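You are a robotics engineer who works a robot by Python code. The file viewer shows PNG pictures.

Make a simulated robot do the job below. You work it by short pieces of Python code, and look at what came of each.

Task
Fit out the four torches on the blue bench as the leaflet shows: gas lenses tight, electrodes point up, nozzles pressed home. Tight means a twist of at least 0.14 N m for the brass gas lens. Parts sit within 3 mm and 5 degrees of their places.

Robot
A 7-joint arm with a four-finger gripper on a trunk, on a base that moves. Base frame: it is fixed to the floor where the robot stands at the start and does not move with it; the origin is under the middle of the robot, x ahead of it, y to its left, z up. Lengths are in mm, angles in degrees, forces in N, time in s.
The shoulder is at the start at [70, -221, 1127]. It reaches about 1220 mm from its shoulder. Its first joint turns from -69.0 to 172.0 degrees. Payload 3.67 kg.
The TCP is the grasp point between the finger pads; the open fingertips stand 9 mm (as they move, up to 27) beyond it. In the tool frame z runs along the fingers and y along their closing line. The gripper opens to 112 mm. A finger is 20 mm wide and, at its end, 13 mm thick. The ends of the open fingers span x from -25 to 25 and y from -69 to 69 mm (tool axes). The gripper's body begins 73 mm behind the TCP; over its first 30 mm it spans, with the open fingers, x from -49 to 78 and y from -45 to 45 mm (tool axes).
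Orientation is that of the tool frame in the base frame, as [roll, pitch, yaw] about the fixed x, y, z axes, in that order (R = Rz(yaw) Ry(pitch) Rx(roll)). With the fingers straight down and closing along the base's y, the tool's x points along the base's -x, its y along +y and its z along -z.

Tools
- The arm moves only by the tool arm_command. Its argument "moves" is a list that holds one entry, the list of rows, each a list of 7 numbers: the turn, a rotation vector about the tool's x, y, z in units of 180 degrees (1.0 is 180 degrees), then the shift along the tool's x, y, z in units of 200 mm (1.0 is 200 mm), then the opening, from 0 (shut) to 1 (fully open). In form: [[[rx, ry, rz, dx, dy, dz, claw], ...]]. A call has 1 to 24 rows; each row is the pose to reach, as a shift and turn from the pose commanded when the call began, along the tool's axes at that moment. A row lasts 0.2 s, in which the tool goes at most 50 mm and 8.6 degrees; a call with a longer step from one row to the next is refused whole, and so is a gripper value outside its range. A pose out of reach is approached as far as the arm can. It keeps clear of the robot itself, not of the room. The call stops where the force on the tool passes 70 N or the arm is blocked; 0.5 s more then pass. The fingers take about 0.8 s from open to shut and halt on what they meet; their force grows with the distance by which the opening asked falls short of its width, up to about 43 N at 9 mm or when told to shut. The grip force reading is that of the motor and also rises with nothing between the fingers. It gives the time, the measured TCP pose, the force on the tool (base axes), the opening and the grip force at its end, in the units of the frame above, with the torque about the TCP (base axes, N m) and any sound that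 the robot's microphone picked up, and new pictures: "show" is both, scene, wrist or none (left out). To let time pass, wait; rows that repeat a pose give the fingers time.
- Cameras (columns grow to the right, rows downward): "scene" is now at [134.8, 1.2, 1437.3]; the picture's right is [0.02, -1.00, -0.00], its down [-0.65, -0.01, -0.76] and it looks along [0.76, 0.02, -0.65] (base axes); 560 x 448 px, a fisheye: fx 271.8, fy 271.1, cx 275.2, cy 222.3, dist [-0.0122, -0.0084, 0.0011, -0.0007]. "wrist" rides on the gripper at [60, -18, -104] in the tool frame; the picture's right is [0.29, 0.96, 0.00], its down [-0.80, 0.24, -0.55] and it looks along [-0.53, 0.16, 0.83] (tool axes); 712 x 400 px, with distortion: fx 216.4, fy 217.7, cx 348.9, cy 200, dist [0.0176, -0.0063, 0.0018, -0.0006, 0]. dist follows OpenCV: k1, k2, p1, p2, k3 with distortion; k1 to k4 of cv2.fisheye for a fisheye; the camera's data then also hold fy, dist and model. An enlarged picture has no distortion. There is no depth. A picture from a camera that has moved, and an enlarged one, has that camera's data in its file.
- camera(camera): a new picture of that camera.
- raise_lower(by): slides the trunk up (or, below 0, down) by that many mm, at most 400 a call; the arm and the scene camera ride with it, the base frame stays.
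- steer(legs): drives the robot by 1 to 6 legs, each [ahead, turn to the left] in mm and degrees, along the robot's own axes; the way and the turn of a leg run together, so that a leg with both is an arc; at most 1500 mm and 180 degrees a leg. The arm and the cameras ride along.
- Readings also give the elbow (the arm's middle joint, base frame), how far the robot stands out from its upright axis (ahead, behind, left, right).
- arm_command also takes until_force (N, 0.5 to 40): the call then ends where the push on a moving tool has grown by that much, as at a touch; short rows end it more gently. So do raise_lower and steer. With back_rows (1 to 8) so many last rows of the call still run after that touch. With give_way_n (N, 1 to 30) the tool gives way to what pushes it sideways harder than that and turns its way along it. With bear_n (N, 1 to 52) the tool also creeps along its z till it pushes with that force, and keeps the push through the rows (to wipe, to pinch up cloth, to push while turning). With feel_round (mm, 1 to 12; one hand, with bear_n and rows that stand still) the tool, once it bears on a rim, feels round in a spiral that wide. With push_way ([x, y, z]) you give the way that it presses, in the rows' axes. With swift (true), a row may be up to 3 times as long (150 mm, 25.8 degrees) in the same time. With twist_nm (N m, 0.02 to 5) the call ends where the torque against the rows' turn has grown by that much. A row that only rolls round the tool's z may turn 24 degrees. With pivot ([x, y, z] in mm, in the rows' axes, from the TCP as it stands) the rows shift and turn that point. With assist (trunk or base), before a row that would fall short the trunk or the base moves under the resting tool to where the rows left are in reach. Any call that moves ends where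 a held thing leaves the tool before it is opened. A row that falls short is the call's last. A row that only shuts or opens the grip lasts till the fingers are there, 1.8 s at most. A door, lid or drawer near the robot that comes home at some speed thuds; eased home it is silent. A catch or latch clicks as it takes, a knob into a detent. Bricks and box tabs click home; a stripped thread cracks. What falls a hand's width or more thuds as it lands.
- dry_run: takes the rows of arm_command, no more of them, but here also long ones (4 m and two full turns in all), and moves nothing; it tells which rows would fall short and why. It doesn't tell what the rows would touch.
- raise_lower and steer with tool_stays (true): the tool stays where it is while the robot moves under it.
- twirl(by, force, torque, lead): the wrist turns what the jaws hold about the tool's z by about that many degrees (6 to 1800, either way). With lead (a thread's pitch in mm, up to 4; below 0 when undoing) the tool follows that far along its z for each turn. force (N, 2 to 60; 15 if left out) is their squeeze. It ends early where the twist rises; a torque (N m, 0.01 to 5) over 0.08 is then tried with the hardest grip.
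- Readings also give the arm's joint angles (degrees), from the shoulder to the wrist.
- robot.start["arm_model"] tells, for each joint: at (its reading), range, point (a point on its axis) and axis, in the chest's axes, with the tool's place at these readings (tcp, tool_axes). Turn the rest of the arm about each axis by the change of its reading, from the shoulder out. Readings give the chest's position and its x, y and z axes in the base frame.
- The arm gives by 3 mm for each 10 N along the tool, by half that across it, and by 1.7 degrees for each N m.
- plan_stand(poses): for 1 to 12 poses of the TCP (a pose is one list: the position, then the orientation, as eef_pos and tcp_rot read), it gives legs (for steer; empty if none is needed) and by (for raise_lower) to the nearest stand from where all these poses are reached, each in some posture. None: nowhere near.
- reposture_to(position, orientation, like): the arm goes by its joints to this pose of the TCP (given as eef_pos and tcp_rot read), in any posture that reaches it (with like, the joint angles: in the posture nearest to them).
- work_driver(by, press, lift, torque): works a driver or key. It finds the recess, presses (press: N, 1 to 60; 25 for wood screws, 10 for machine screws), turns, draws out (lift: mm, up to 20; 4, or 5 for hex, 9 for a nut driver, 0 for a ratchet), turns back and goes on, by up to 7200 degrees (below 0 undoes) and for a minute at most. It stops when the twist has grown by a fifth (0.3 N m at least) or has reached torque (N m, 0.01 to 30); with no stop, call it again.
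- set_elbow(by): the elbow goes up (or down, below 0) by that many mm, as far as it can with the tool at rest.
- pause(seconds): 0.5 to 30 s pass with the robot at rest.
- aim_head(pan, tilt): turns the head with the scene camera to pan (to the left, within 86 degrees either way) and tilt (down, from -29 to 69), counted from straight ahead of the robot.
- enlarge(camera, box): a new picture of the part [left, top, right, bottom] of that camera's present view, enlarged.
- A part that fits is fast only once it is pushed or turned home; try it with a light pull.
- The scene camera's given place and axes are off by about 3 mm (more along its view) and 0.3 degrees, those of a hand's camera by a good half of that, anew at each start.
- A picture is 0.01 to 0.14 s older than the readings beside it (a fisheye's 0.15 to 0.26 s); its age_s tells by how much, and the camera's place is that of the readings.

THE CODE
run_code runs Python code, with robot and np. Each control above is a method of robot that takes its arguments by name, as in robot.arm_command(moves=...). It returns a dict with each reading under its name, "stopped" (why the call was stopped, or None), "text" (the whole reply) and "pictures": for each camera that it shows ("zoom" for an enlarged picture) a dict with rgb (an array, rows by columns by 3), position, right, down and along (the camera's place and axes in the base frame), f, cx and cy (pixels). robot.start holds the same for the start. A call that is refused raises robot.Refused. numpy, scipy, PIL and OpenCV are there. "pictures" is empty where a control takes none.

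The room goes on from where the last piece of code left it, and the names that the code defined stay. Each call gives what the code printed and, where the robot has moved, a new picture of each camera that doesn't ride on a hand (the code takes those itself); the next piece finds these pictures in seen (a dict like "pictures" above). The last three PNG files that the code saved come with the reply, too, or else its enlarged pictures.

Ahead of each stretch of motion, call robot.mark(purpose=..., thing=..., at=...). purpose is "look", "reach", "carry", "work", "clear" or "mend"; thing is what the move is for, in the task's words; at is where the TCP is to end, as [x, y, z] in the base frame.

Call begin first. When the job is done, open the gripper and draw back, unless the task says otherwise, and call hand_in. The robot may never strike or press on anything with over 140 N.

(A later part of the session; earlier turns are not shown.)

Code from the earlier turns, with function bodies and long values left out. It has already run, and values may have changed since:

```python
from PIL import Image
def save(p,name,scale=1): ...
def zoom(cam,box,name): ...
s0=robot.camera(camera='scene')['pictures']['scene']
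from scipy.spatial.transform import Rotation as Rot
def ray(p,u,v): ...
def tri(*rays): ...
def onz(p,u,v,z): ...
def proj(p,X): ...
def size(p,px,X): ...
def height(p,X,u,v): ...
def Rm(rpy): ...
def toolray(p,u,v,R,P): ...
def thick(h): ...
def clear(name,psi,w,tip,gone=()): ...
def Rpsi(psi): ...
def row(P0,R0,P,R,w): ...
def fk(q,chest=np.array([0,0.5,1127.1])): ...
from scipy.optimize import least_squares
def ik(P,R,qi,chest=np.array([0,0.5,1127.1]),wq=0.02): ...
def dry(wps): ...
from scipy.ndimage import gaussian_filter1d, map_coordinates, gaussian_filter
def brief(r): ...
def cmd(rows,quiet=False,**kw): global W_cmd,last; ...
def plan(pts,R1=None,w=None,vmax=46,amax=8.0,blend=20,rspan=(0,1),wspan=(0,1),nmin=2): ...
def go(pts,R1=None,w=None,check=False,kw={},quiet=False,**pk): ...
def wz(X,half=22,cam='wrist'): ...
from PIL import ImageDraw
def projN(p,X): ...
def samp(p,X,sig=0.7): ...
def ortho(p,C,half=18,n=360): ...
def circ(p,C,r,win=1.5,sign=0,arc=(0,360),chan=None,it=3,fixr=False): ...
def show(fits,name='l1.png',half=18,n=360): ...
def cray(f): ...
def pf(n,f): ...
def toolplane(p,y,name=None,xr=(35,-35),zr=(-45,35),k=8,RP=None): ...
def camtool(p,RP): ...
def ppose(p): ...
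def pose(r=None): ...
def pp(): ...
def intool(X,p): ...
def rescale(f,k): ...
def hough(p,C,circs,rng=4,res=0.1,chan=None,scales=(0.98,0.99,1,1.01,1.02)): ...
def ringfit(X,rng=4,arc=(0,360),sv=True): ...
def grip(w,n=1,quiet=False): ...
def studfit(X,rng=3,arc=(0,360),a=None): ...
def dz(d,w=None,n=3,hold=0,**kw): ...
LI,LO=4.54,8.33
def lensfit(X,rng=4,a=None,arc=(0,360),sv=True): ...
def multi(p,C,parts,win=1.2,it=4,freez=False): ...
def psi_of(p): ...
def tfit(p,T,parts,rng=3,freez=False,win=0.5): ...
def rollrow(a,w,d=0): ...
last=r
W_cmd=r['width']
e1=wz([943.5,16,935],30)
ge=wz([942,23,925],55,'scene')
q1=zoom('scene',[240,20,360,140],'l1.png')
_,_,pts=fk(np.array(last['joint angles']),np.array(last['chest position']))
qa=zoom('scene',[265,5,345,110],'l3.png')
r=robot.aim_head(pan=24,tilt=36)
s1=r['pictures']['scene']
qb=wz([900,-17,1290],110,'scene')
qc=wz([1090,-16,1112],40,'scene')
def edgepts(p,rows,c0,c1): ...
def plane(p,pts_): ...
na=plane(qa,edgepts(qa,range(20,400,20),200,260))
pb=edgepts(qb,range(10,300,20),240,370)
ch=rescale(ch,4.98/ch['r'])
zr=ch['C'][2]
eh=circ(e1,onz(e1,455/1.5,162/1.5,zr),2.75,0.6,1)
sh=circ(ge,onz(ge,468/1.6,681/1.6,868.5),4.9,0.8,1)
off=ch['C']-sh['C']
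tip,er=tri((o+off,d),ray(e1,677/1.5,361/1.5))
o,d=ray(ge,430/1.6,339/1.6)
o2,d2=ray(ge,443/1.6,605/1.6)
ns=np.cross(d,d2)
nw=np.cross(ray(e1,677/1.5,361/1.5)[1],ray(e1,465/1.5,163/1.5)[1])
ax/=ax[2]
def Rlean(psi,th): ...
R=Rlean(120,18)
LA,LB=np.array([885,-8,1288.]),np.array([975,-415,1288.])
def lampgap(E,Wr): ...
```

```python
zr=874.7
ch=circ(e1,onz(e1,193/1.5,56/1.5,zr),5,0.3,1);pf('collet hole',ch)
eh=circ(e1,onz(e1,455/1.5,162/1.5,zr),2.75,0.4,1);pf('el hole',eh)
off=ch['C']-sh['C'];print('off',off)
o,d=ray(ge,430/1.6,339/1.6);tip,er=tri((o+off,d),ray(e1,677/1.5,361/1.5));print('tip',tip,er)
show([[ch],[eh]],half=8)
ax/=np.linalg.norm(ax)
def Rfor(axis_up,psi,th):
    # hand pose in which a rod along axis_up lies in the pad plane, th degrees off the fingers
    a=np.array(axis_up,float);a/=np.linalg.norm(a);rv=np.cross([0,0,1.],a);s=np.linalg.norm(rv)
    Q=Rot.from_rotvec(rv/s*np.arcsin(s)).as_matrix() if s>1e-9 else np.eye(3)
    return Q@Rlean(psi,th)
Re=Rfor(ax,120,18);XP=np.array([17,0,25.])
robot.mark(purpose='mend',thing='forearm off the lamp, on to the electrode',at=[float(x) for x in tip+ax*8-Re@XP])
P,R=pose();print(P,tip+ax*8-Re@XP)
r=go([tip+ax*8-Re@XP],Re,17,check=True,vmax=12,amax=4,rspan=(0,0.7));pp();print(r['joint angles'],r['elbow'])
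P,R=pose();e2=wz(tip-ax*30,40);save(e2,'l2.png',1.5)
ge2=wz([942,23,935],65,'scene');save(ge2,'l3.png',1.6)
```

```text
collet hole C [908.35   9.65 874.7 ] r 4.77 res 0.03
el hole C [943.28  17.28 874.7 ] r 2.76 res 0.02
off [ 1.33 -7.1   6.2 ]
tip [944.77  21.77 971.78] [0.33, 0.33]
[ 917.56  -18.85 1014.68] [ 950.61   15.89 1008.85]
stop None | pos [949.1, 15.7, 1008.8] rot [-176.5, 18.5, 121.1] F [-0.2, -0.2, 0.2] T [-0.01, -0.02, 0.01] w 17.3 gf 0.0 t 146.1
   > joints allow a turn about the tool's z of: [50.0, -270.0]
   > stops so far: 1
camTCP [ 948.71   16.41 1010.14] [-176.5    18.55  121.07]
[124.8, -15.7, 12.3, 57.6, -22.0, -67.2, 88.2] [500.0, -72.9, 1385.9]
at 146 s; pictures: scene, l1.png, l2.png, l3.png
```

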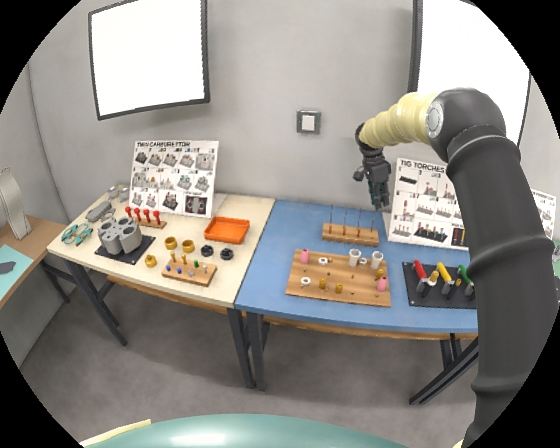

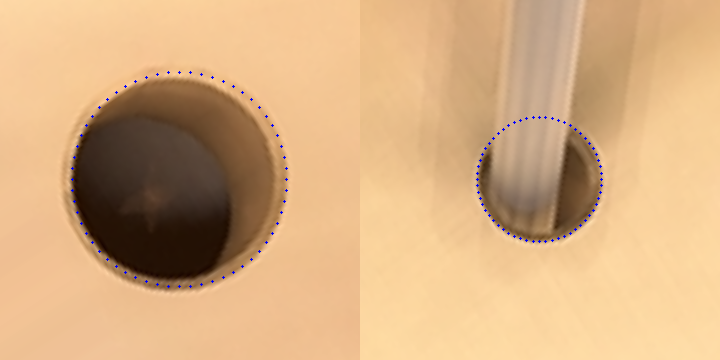

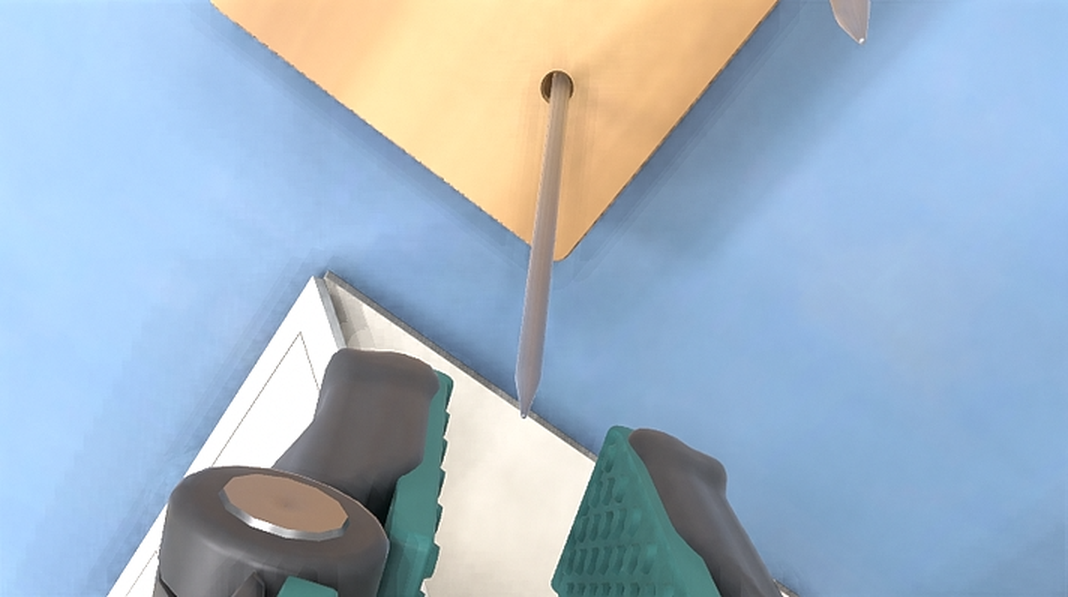

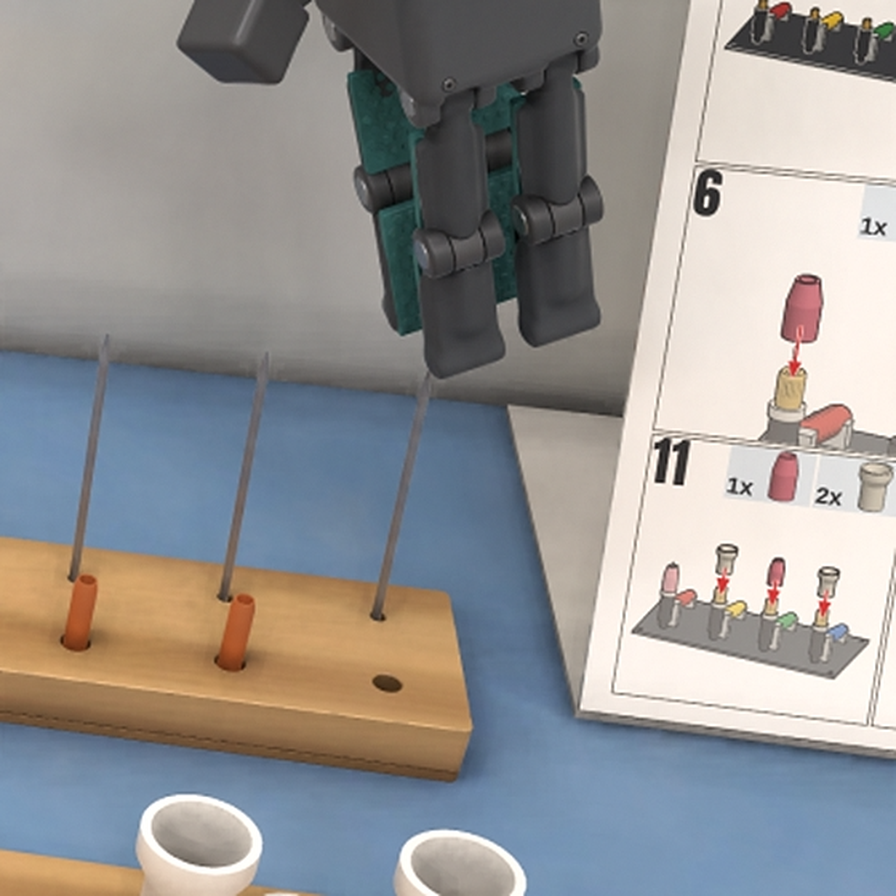

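```python
def rodpts(p,a,b,w0,w1,n=24,search=6,draw=None):
    """a,b: pixel ends of the centre line; w0,w1: half widths there. returns centre pixels and half widths"""
    im=np.stack([gaussian_filter(p['rgb'][...,k].astype(float),0.8) for k in range(3)],-1)
    a=np.array(a,float);b=np.array(b,float);e=(b-a)/np.linalg.norm(b-a);nn=np.array([-e[1],e[0]])
    s=np.linspace(0,1,n);T=max(w0,w1)*1.5+search;t=np.arange(-T,T,0.1)
    X=a+(b-a)*s[:,None,None]+t[None,:,None]*nn
    S=np.stack([map_coordinates(im[...,k],[X[...,1],X[...,0]],order=1,mode='nearest') for k in range(3)],-1)
    G=gaussian_filter1d(np.linalg.norm(np.gradient(S,axis=1),axis=2),3,axis=1);G/=np.percentile(G,97,axis=1,keepdims=True)+1e-6;G=np.tanh(G)
    best=(-1,)
    gs=np.arange(-search,search+.01,0.25)
    for k in (0.85,0.92,1,1.08,1.16):
        hw=(w0+(w1-w0)*s)*k
        c=gs[:,None,None]+(gs[None,:,None]-gs[:,None,None])*s
        sc=sum(G[np.arange(n),np.clip(np.round((c+sg*hw+T)/0.1).astype(int),0,len(t)-1)] for sg in(-1,1)).sum(-1)
        j=np.unravel_index(sc.argmax(),sc.shape)
        if sc.max()>best[0]:best=(sc.max(),c[j],hw)
    _,c,hw=best;ed=[]
    for sg in(-1,1):
        x=c+sg*hw;xs=[]
        for i in range(n):
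            m=abs(t-x[i])<1.2;xs.append(t[m][G[i,m].argmax()])
        f=least_squares(lambda q:q[0]+q[1]*s-np.array(xs),[x[0],x[-1]-x[0]],loss='cauchy',f_scale=0.2).x;ed.append((f[0],f[0]+f[1]))
    L=[(a+nn*x0,b+nn*x1) for x0,x1 in ed]
    ns=[np.cross(ray(p,*l[0])[1],ray(p,*l[1])[1]) for l in L];ns=[x/np.linalg.norm(x) for x in ns];nm=ns[0]+ns[1]
    return dict(n=nm/np.linalg.norm(nm),ns=ns,L=L,p=p,score=best[0]/2/n)
def showrod(rs,name,scale=1.5):
    p=rs[0]['p'];im=Image.fromarray(p['rgb']);im=im.resize((int(im.width*scale),int(im.height*scale)),Image.LANCZOS);d=ImageDraw.Draw(im)
    for r_ in rs:
        for a,b in r_['L']:
            for s in np.linspace(0,1,14):
                x=(a+(b-a)*s+.5)*scale-.5;d.point([tuple(x),tuple(x+[0,1])],fill=(255,0,0))
    im.save(name)
r1=rodpts(e1,np.array([480,176])/1.5,np.array([640,326])/1.5,8,13);r2=rodpts(e2,np.array([557,105])/1.5,np.array([530,375])/1.5,6,9)
r3=rodpts(ge,np.array([443,600])/1.6,np.array([432,375])/1.6,3,3,search=3)
showrod([r1],'l1.png');showrod([r2],'l2.png');showrod([r3],'l3.png')
print(r1['score'],r2['score'],r3['score'])
for x,y in [(r1,r2),(r1,r3),(r2,r3)]:
    a=np.cross(x['n'],y['n']);print(np.linalg.norm(a).round(2),a/a[2]*100)
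eh2=circ(e2,onz(e2,557/1.5,88/1.5,zr),2.75,0.4,1);pf('hole',eh2);o2=eh2['C']-eh['C']
o,d=ray(e1,677/1.5,361/1.5);print('tip',tri((o+o2,d),ray(e2,524/1.5,415/1.5)))
o,d=ray(ge,430/1.6,339/1.6);tip2,er=tri((o+off+o2,d),ray(e2,524/1.5,415/1.5));print('tip',tip2,er,intool(tip2,e2))
```

```text
0.7100837871015017 0.7246494747508555 0.7268451782978095
0.66 [  1.13   4.77 100.  ]
0.16 [  6.82   4.17 100.  ]
0.77 [  1.93   3.9  100.  ]
hole C [941.22  18.37 874.7 ] r 2.76 res 0.03
tip (array([943.17,  23.13, 971.  ]), [0.18, 0.18])
tip [943.52  22.82 971.12] [0.34, 0.34] [20.15  0.96 34.4 ]
at 146 s; pictures: l1.png, l2.png, l3.png
```

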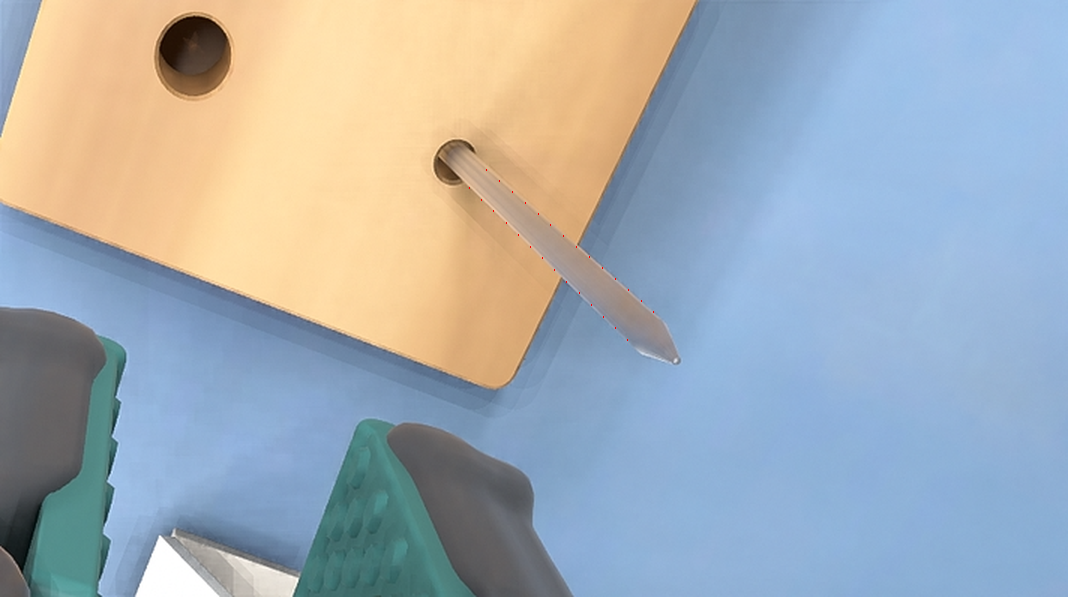

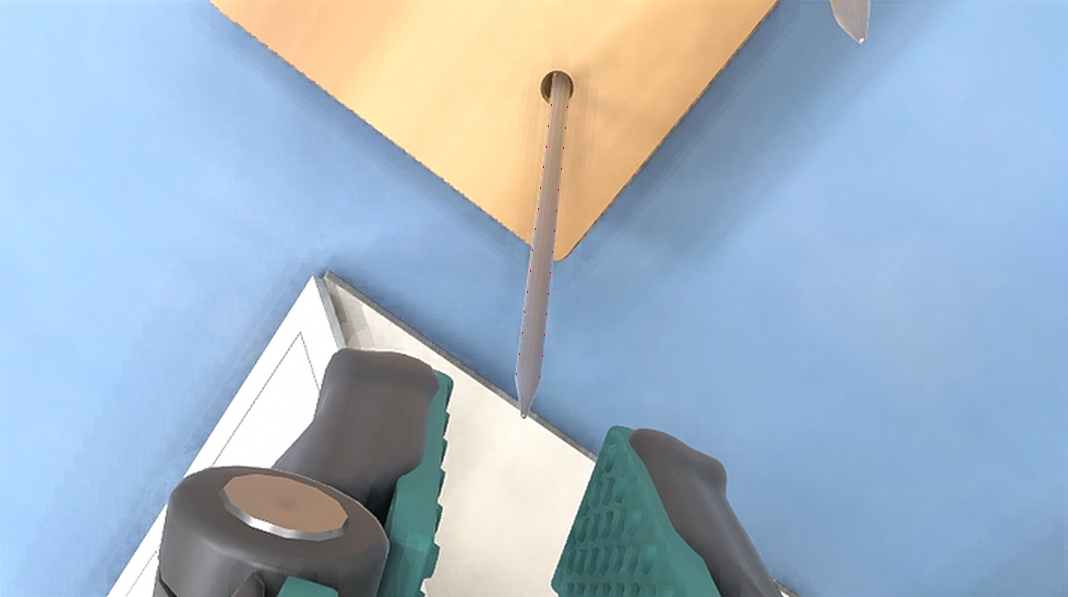

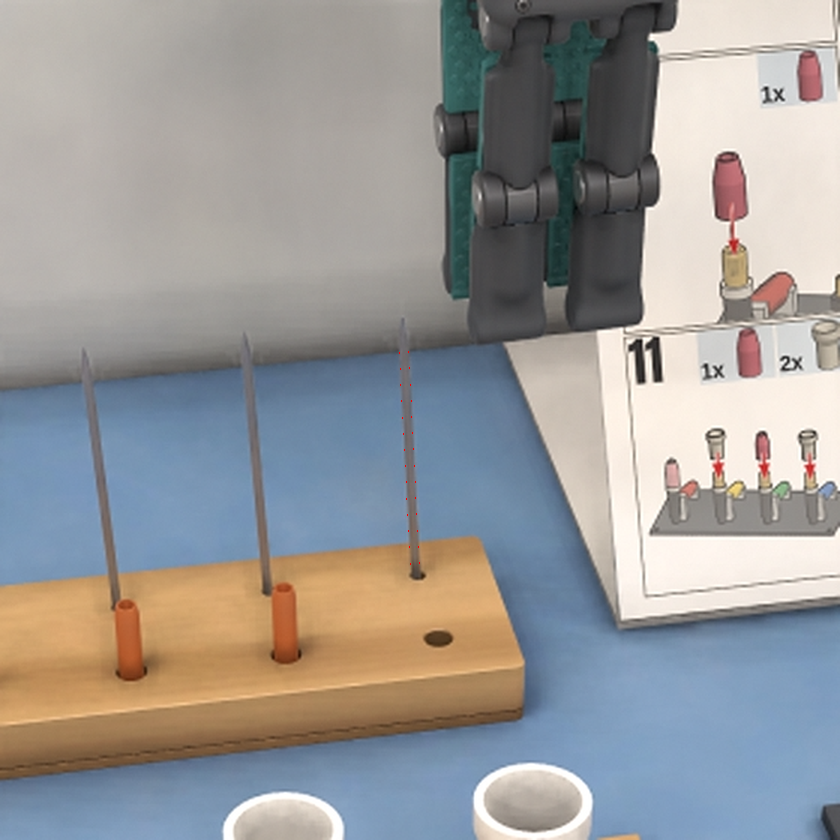

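```python
ax=np.array([1.6,4.2,100.]);ax/=np.linalg.norm(ax);tip=np.array([943.3,23.0,971.1]);Re=Rfor(ax,120,18)
robot.mark(purpose='reach',thing='electrode for the red torch',at=[float(x) for x in tip-ax*21-Re@XP])
r=go([tip-ax*21-Re@XP],Re,12,vmax=12,amax=3,rspan=(0,0.6));pp()
P,R=pose();e3=wz(tip-ax*45,42);save(e3,'l2.png',1.5)
ge3=wz([942,23,935],65,'scene');save(ge3,'l3.png',1.3)
print(proj(e3,P+R@(XP-21*np.array([np.sin(np.radians(18)),0,np.cos(np.radians(18))])))*1.5,proj(e3,P+R@(XP+75.4*np.array([np.sin(np.radians(18)),0,np.cos(np.radians(18))])))*1.5)
```

```text
stop None | pos [949.2, 15.6, 978.3] rot [-177.7, 19.7, 120.6] F [0.5, 0.6, -0.5] T [0.01, 0.02, 0.01] w 11.7 gf 0.0 t 147.8
   > joints allow a turn about the tool's z of: [50.0, -280.0]
   > stops so far: 1
camTCP [950.27  16.18 976.9 ] [-177.8    19.76  120.59]
[528.23 518.1 ] [563.64 134.71]
at 148 s; pictures: scene, l2.png, l3.png
```

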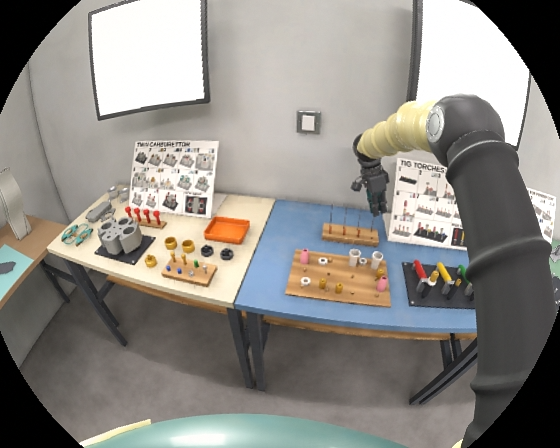

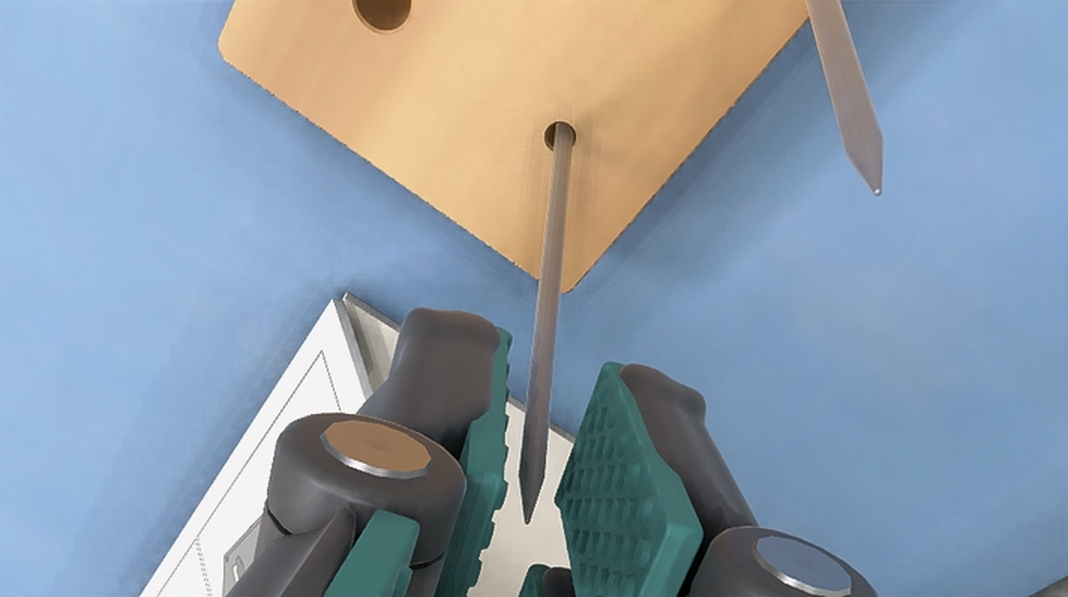

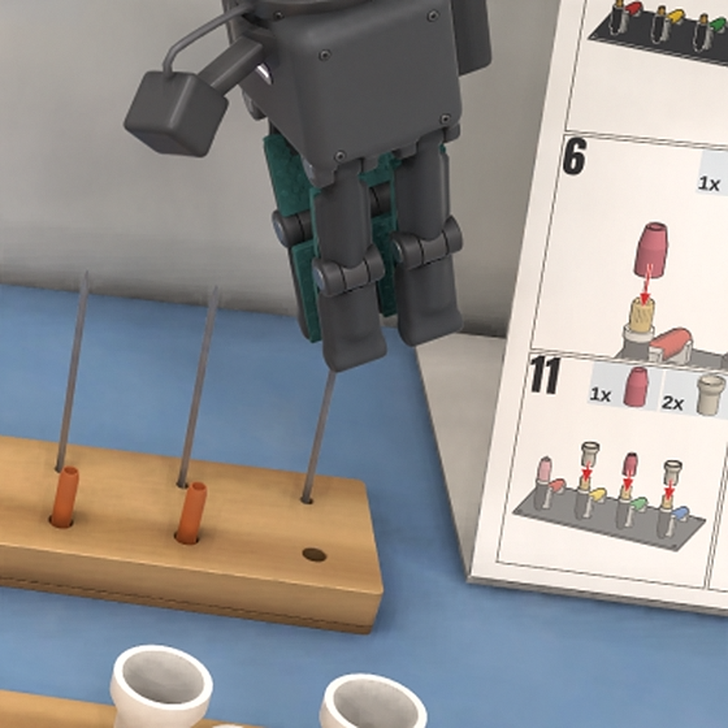

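```python
grip(0)
DN=np.array([np.sin(np.radians(18)),0,np.cos(np.radians(18))])
def lampcheck(pl):
    q=np.array(last['joint angles']);g=[]
    for P,R,w in pl:
        q,e=ik(P,R,q);pt_=fk(q)[2];g.append(round(lampgap(pt_[3],pt_[5])))
    return g
P,R=pose();R1=Rlean(120,18);Lr=np.array([701.2,-188,966.3])
path=[P+ax*38,[860,-5,1030],[790,-85,1095],Lr+[0,0,14]-R1@(XP+DN*99)]
g=lampcheck(plan(path,R1,blend=14,rspan=(0.2,0.9),vmax=36));print(g)
if min(g)>65 and 1<last['width']<5:
    robot.mark(purpose='carry',thing='electrode into the red torch',at=[706,-195,997])
    r=go(path,R1,blend=14,rspan=(0.2,0.9),vmax=36,check=True);pp()
    robot.mark(purpose='look',thing='red torch',at=[float(x) for x in r['eef_pos']])
    robot.aim_head(pan=-8,tilt=40)
    P,R=pose();e4=wz(P+R@(XP+DN*55),52);save(e4,'l1.png',1.5)
    e5=wz(P+R@(XP+DN*105),18);save(e5,'l2.png',1.5)
    ge4=wz([704,-183,1010],70,'scene');save(ge4,'l3.png',1.6)
```

```text
stop None | pos [948.9, 16.6, 977.6] rot [-177.7, 19.7, 120.6] F [1.0, -0.8, 0.8] T [0.02, -0.01, 0.02] w 3.5 gf 39.1 t 148.5
   > mean force: [0.04, -0.26, 0.01]
   > joints allow a turn about the tool's z of: [50.0, -280.0]
   > stops so far: 1
[94, 85, 91, 98, 97, 95, 106, 126, 151, 178, 205, 226, 237]
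stop None | pos [703.9, -196.9, 1106.4] rot [179.9, 17.6, 120.3] F [-0.3, -0.3, -0.8] T [-0.02, -0.01, 0.0] w 3.5 gf 39.3 t 151.4
   > joints allow a turn about the tool's z of: [70.0, -290.0]
   > stops so far: 1
camTCP [ 703.85 -196.96 1106.4 ] [179.9   17.81 120.32]
at 153 s; pictures: scene, l1.png, l2.png, l3.png
```

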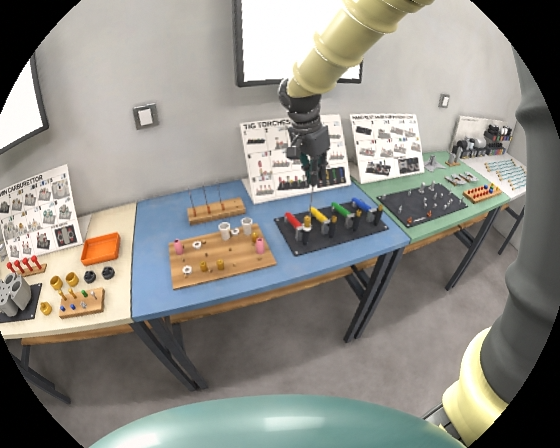

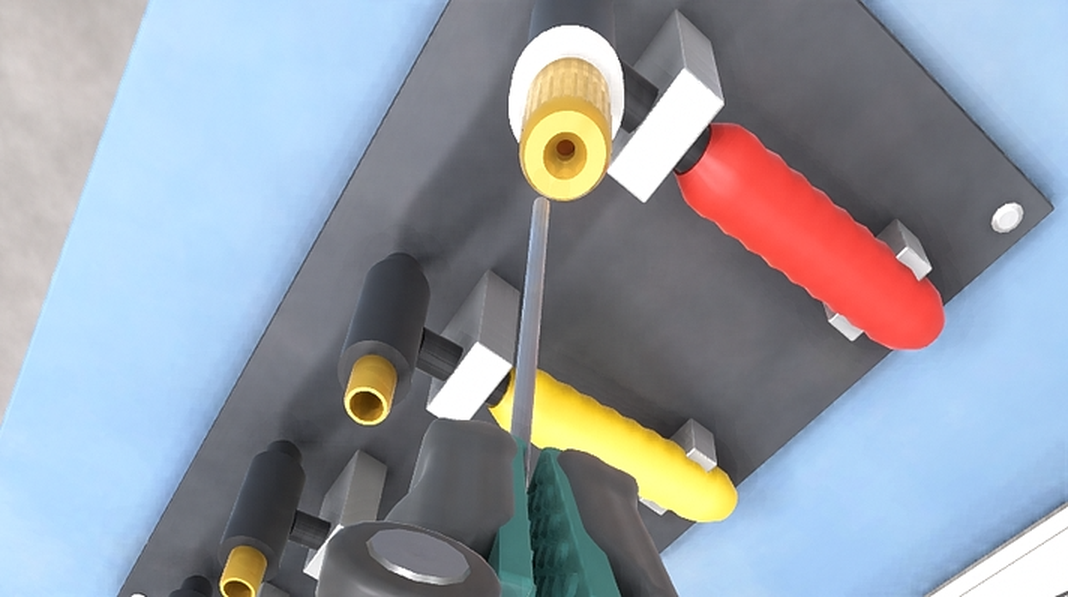

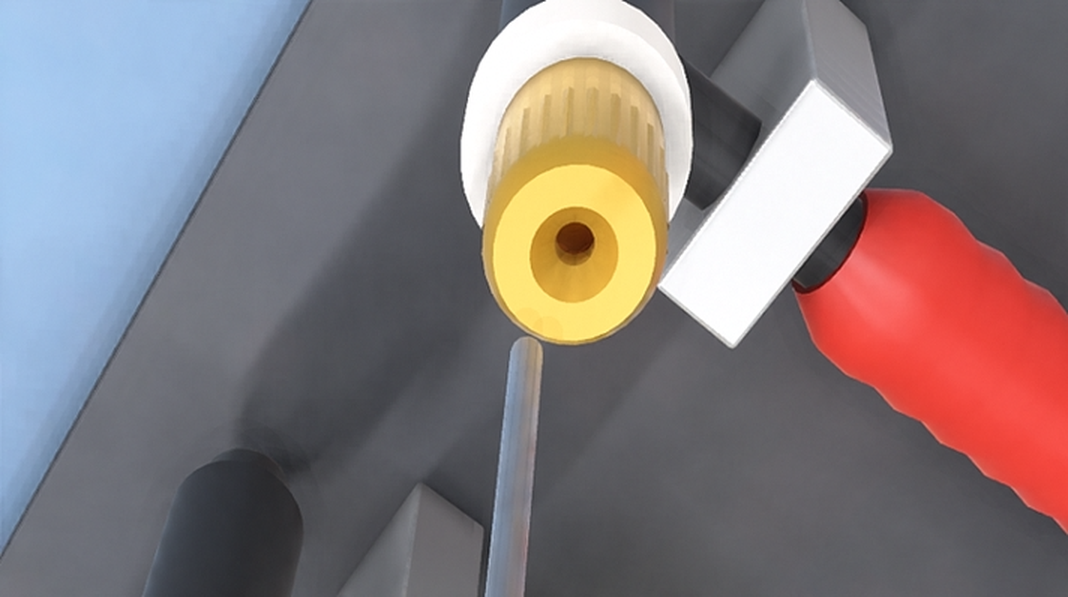

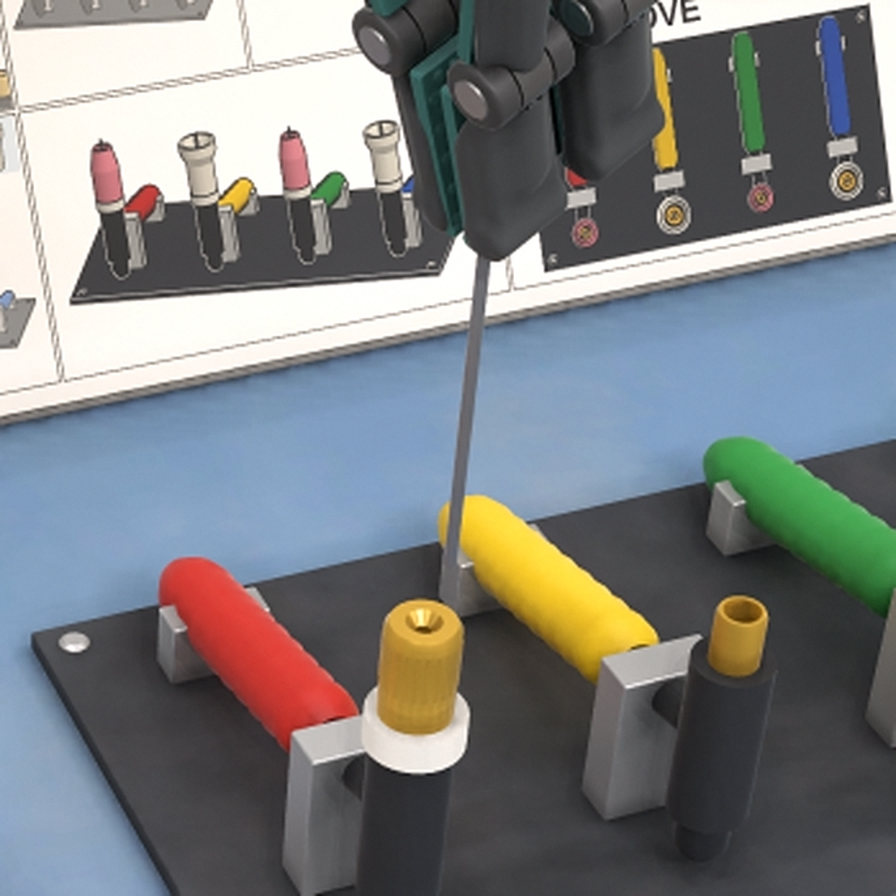

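```python
P,R=pose()
Lw=lensfit(onz(e5,575/1.5,255/1.5,966.3),rng=1.5,a=e5,sv=False)
gl=wz([704,-183,963],20,'scene');X=onz(ge4,424/1.6,619/1.6,961)
C_,sc=hough(gl,X,[(LI,0),(LO,0)],1.5,res=0.08,scales=(1,));sl=circ(gl,C_,LO,0.5,0,fixr=True);si=circ(gl,C_,LI,0.5,0,fixr=True);pf('scene lens',sl);pf('scene lens',si)
show([[sl,si]],half=12,name='l1.png')
off=Lw-(sl['C']+si['C'])/2;print('off',off)
rw=rodpts(e4,np.array([541,212])/1.5,np.array([523,412])/1.5,5.5,6.5,search=3);rs=rodpts(ge4,np.array([483,268])/1.6,np.array([450,575])/1.6,4.5,4.2,search=3)
showrod([rw],'l2.png');showrod([rs],'l3.png');print(rw['score'],rs['score'])
a=np.cross(rw['n'],rs['n']);print(np.linalg.norm(a),a/a[2]*100,'tool',R.T@(-a/np.linalg.norm(a)*np.sign(a[2])))
def linept(z): return np.linalg.solve(np.array([rw['n'],rs['n'],[0,0,1]]),[rw['n']@e4['position'],rs['n']@(ge4['position']+off),z])
print('at fingers',R.T@(linept((P+R@XP)[2])-P))
o,d=ray(e5,526.5/1.5,353/1.5);En=o+d*((ge4['position']+off-o)@rs['n'])/(d@rs['n']);print('end',En,R.T@(En-P),linept(En[2]),'lens',Lw)
print('pad-plane end',o+d*((P-o)@R[:,1])/(d@R[:,1]))
```

```text
in C [ 700.18 -186.09  967.42] r 4.54 res 0.01
out C [ 700.19 -186.1   967.42] r 8.33 res 0.01
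lens top [ 700.19 -186.1   967.42] in tool [ 53.99   3.01 129.09]
scene lens C [ 703.5  -184.37  961.  ] r 8.33 res 0.09
scene lens C [ 703.54 -184.38  961.  ] r 4.54 res 0.08
off [-3.33 -1.72  6.42]
0.7093814145458796 0.6934011135504884
0.47553560232646275 [  0.26  -0.53 100.  ] tool [ 0.31 -0.    0.95]
at fingers [16.99 -0.24 25.  ]
end [ 699.02 -190.52  985.87] [ 45.29  -0.18 112.49] [ 698.7  -190.41  985.87] lens [ 700.19 -186.1   967.42]
pad-plane end [ 699.56 -191.06  984.02]
at 153 s; pictures: l1.png, l2.png, l3.png
```

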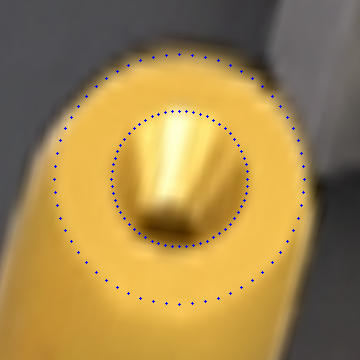

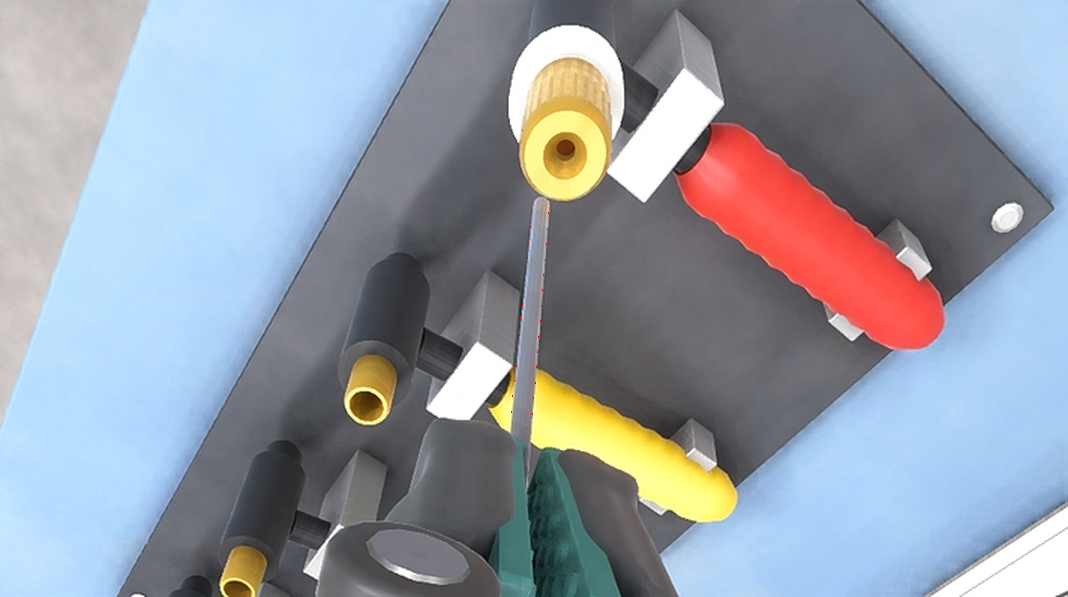

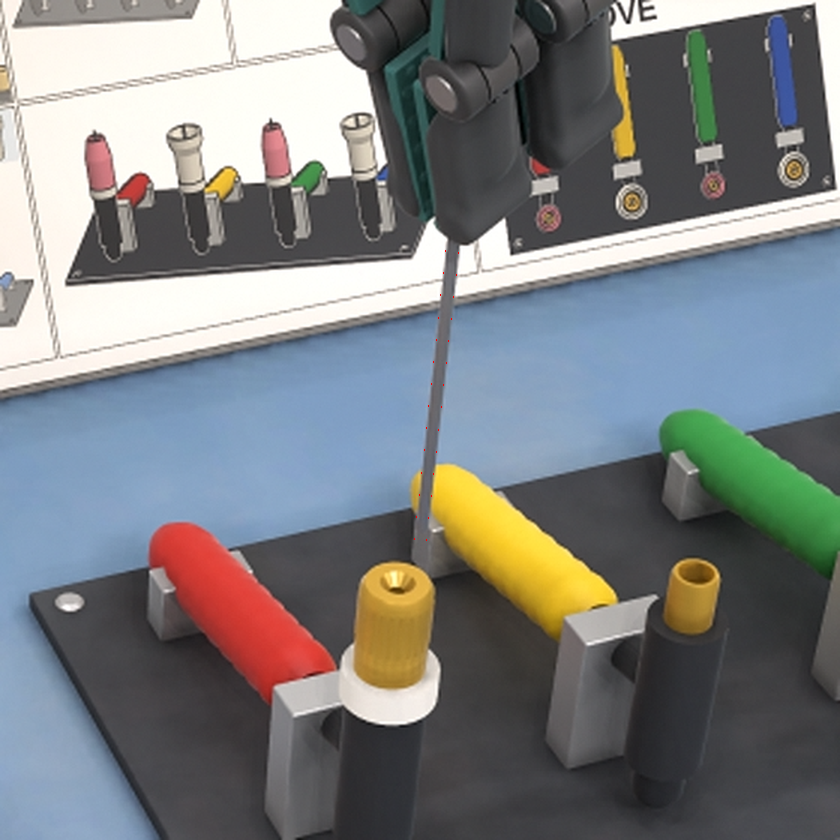

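```python
def upright(Rnow,dn_tool):
    d=Rnow@dn_tool;d/=np.linalg.norm(d);rv=np.cross(d,[0,0,-1.]);return Rot.from_rotvec(rv).as_matrix()@Rnow
ET=np.array([45.5,-0.2,113.2]);dn=ET-np.array([17,-0.24,25]);dn/=np.linalg.norm(dn)
R1=upright(R,dn)
r=go([Lw+[0,0,2]-R1@ET],R1,vmax=8);pp()
P,R=pose();e6=wz(P+R@ET,14);save(e6,'l2.png',1.5)
Lw=lensfit(P+R@ET-[0,0,2],rng=3,a=e6,sv=False)
print('lens - end',Lw-(P+R@ET))
ge5=wz([704,-183,975],25,'scene');save(ge5,'l3.png',1.3)
```

```text
stop None | pos [706.2, -191.3, 1090.6] rot [-180.0, 17.6, 120.3] F [0.2, 0.2, -0.4] T [-0.01, -0.03, 0.0] w 3.5 gf 39.2 t 153.9
   > joints allow a turn about the tool's z of: [70.0, -290.0]
   > stops so far: 1
camTCP [ 705.41 -191.54 1089.98] [179.97  17.75 120.32]
in C [ 700.37 -185.26  966.19] r 4.54 res 0.01
out C [ 700.38 -185.27  966.19] r 8.33 res 0.02
lens top [ 700.37 -185.26  966.19] in tool [ 45.31  -1.24 115.47]
lens - end [-0.46 -1.27 -2.1 ]
at 154 s; pictures: scene, l2.png, l1.png, l3.png
```

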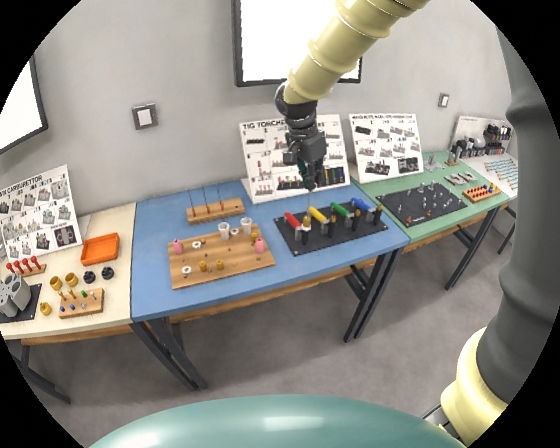

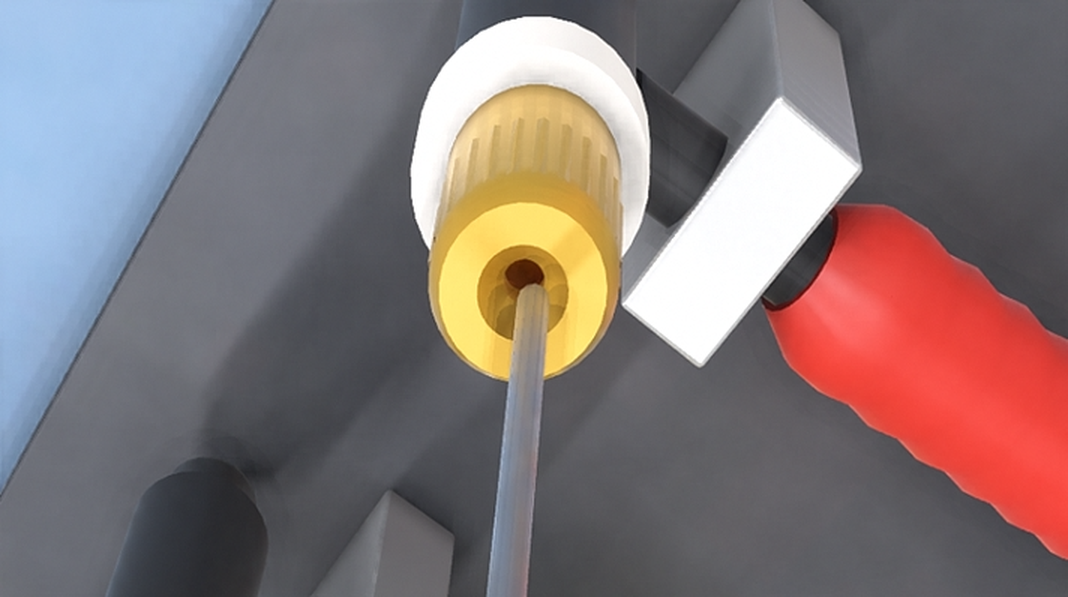

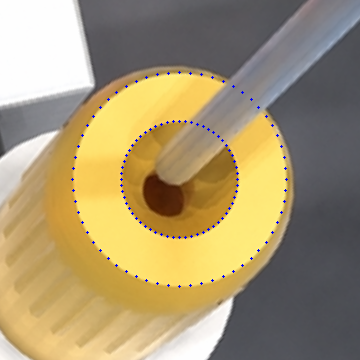

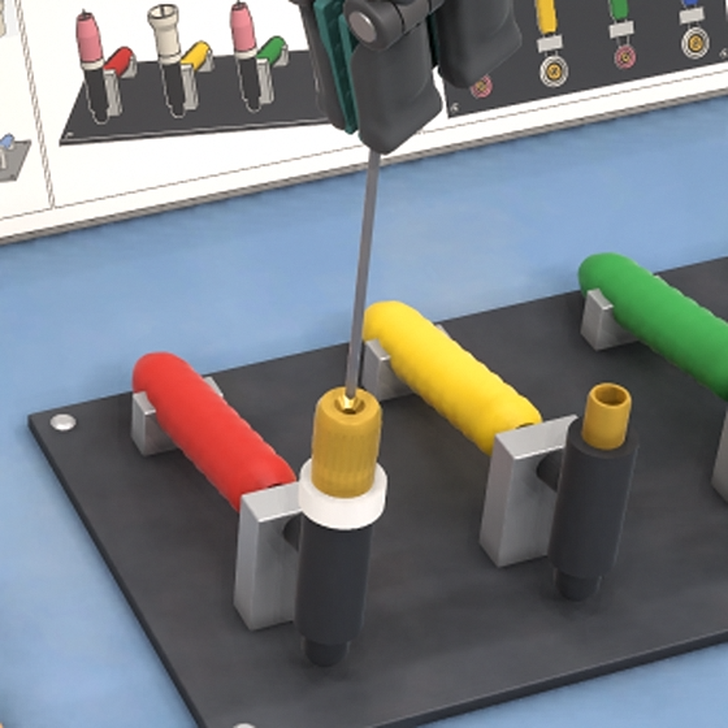

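```python
R1=upright(R,dn)
r=go([Lw+[0,0,0]-R1@ET,Lw-[0,0,88]-R1@ET],R1,vmax=5,blend=0.8,kw=dict(until_force=5));pp()
P,R=pose();print('depth',Lw[2]-(P+R@ET)[2])
e7=wz(Lw,22);save(e7,'l2.png',1.5)
ge6=wz([704,-183,975],35,'scene');save(ge6,'l3.png',1.3)
```

```text
stop stopped in row 20: the force on the tool changed by as much as was asked; the commanded pose now lies on the row's line, as far along as the tool got | pos [705.4, -193.4, 1003.0] rot [-179.8, 18.1, 120.3] F [-0.6, 0.4, 1.5] T [0.03, 0.01, 0.01] w 3.5 gf 38.8 t 158.7
   > joints allow a turn about the tool's z of: [50.0, -290.0]
   > stops so far: 1
   > stopped in row 20: the force on the tool changed by as much as was asked; the commanded pose now lies on the row's line, as far along as the tool got
camTCP [ 705.22 -193.44 1002.18] [-179.84   18.11  120.35]
depth 85.74977542312138
at 159 s; pictures: scene, l2.png, l3.png
```

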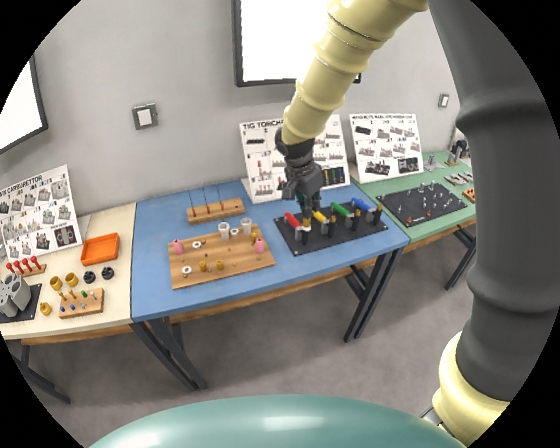

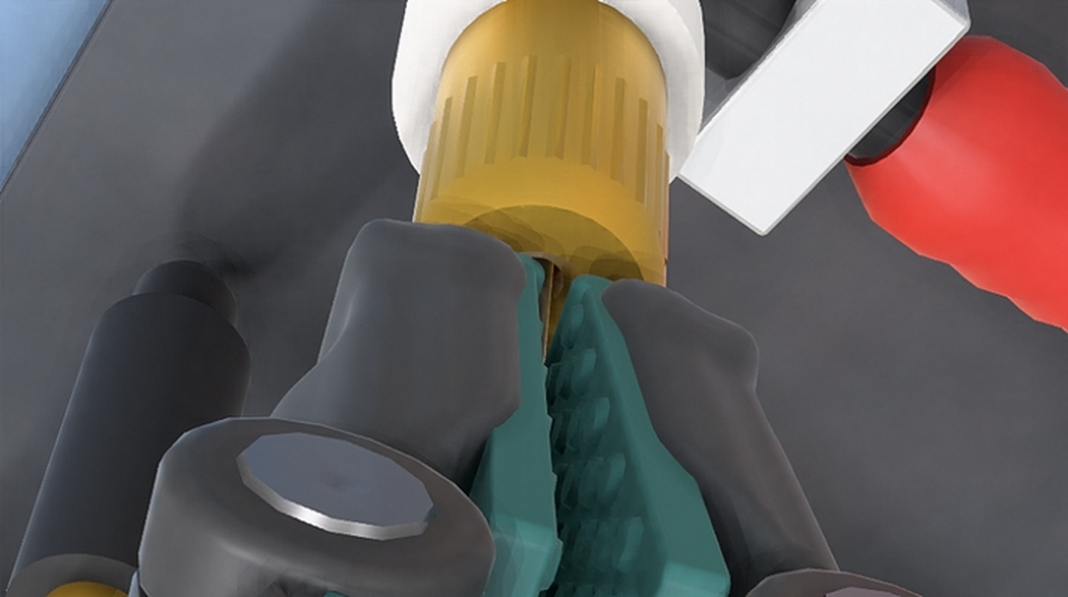

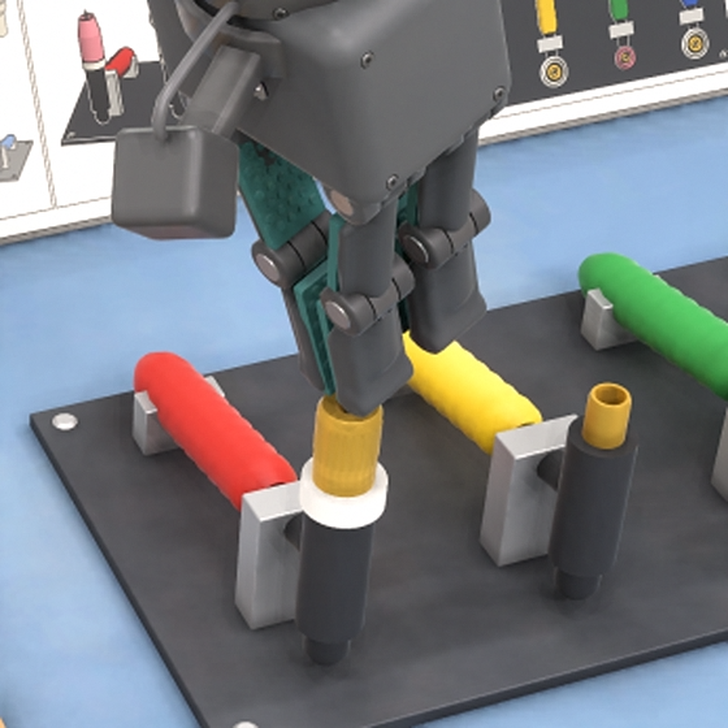

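```python
robot.mark(purpose='work',thing='electrode in the red torch',at=[705,-193,1002])
def down(d,n=2,hold=2,**kw):
    P,R=pose();rows=[row(P,R,P-[0,0,d*(i+1)/n],R,W_cmd) for i in range(n)];rows+=[rows[-1]]*hold
    return cmd(rows,**kw)
r=down(2.5);P,R=pose();print('depth',Lw[2]-(P+R@ET)[2])
e8=wz(Lw,22);save(e8,'l2.png',1.5)
```

```text
stop None | pos [705.4, -193.4, 1002.9] rot [-179.9, 18.1, 120.3] F [-0.5, 0.5, 6.6] T [0.07, 0.08, -0.01] w 3.5 gf 39.3 t 159.5
   > mean force: [0.33, 0.61, 5.61]
   > joints allow a turn about the tool's z of: [50.0, -290.0]
   > stops so far: 1
depth 85.82113244066863
at 160 s; pictures: scene, l2.png
```

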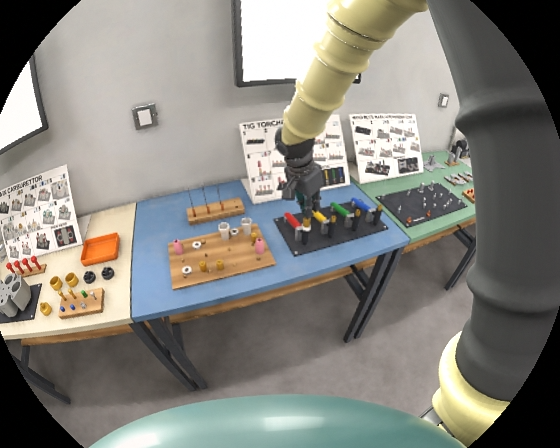

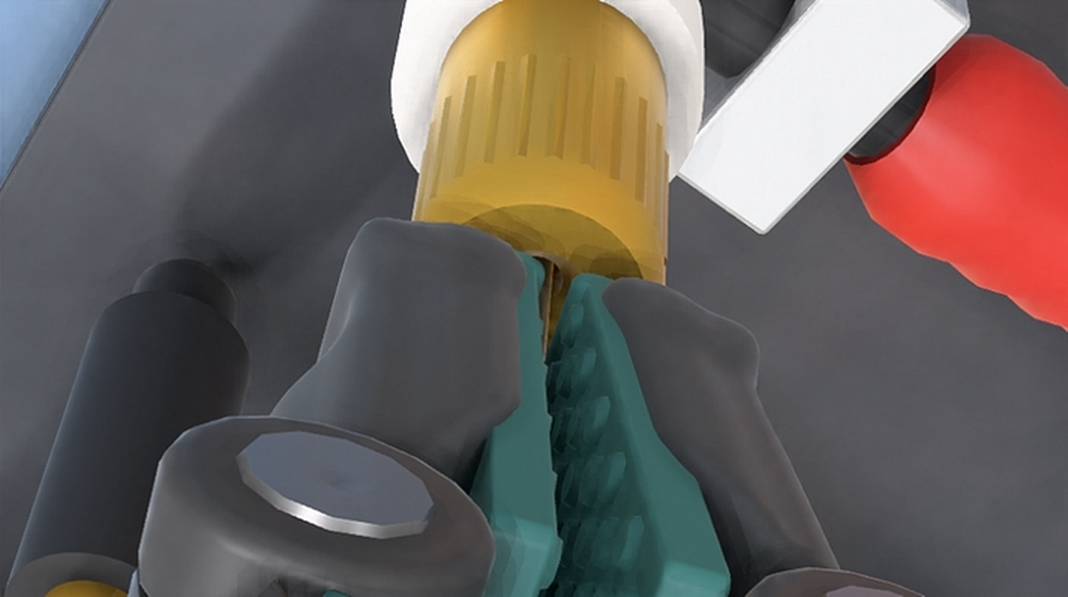

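```python
robot.mark(purpose='clear',thing='electrode in the red torch',at=[705,-193,1040])
grip(14,quiet=True)
robot.mark(purpose='reach',thing='pink nozzle for the red torch',at=[696,-51,898])
P,R=pose();R=Rpsi(118)
r=go([P+[0,0,44],[700,-110,1030],[696,-51,985],[696,-51,950]],R,33,blend=16,rspan=(0.2,0.8),wspan=(0.2,0.7),vmax=40,check=True);pp()
k1=wz([696,-51,893],32);save(k1,'l2.png',1.5)
g=wz([704,-183,965],35,'scene');save(g,'l3.png',1.2)
```

```text
stop None | pos [696.2, -50.3, 947.7] rot [180.0, 0.1, 117.7] F [0.9, -0.1, -0.8] T [0.0, 0.03, -0.02] w 35.6 gf 0.0 t 162.6
   > joints allow a turn about the tool's z of: [70.0, -300.0]
   > stops so far: 1
camTCP [698.14 -52.4  947.31] [179.96   0.18 117.79]
at 163 s; pictures: scene, l2.png, l3.png
```

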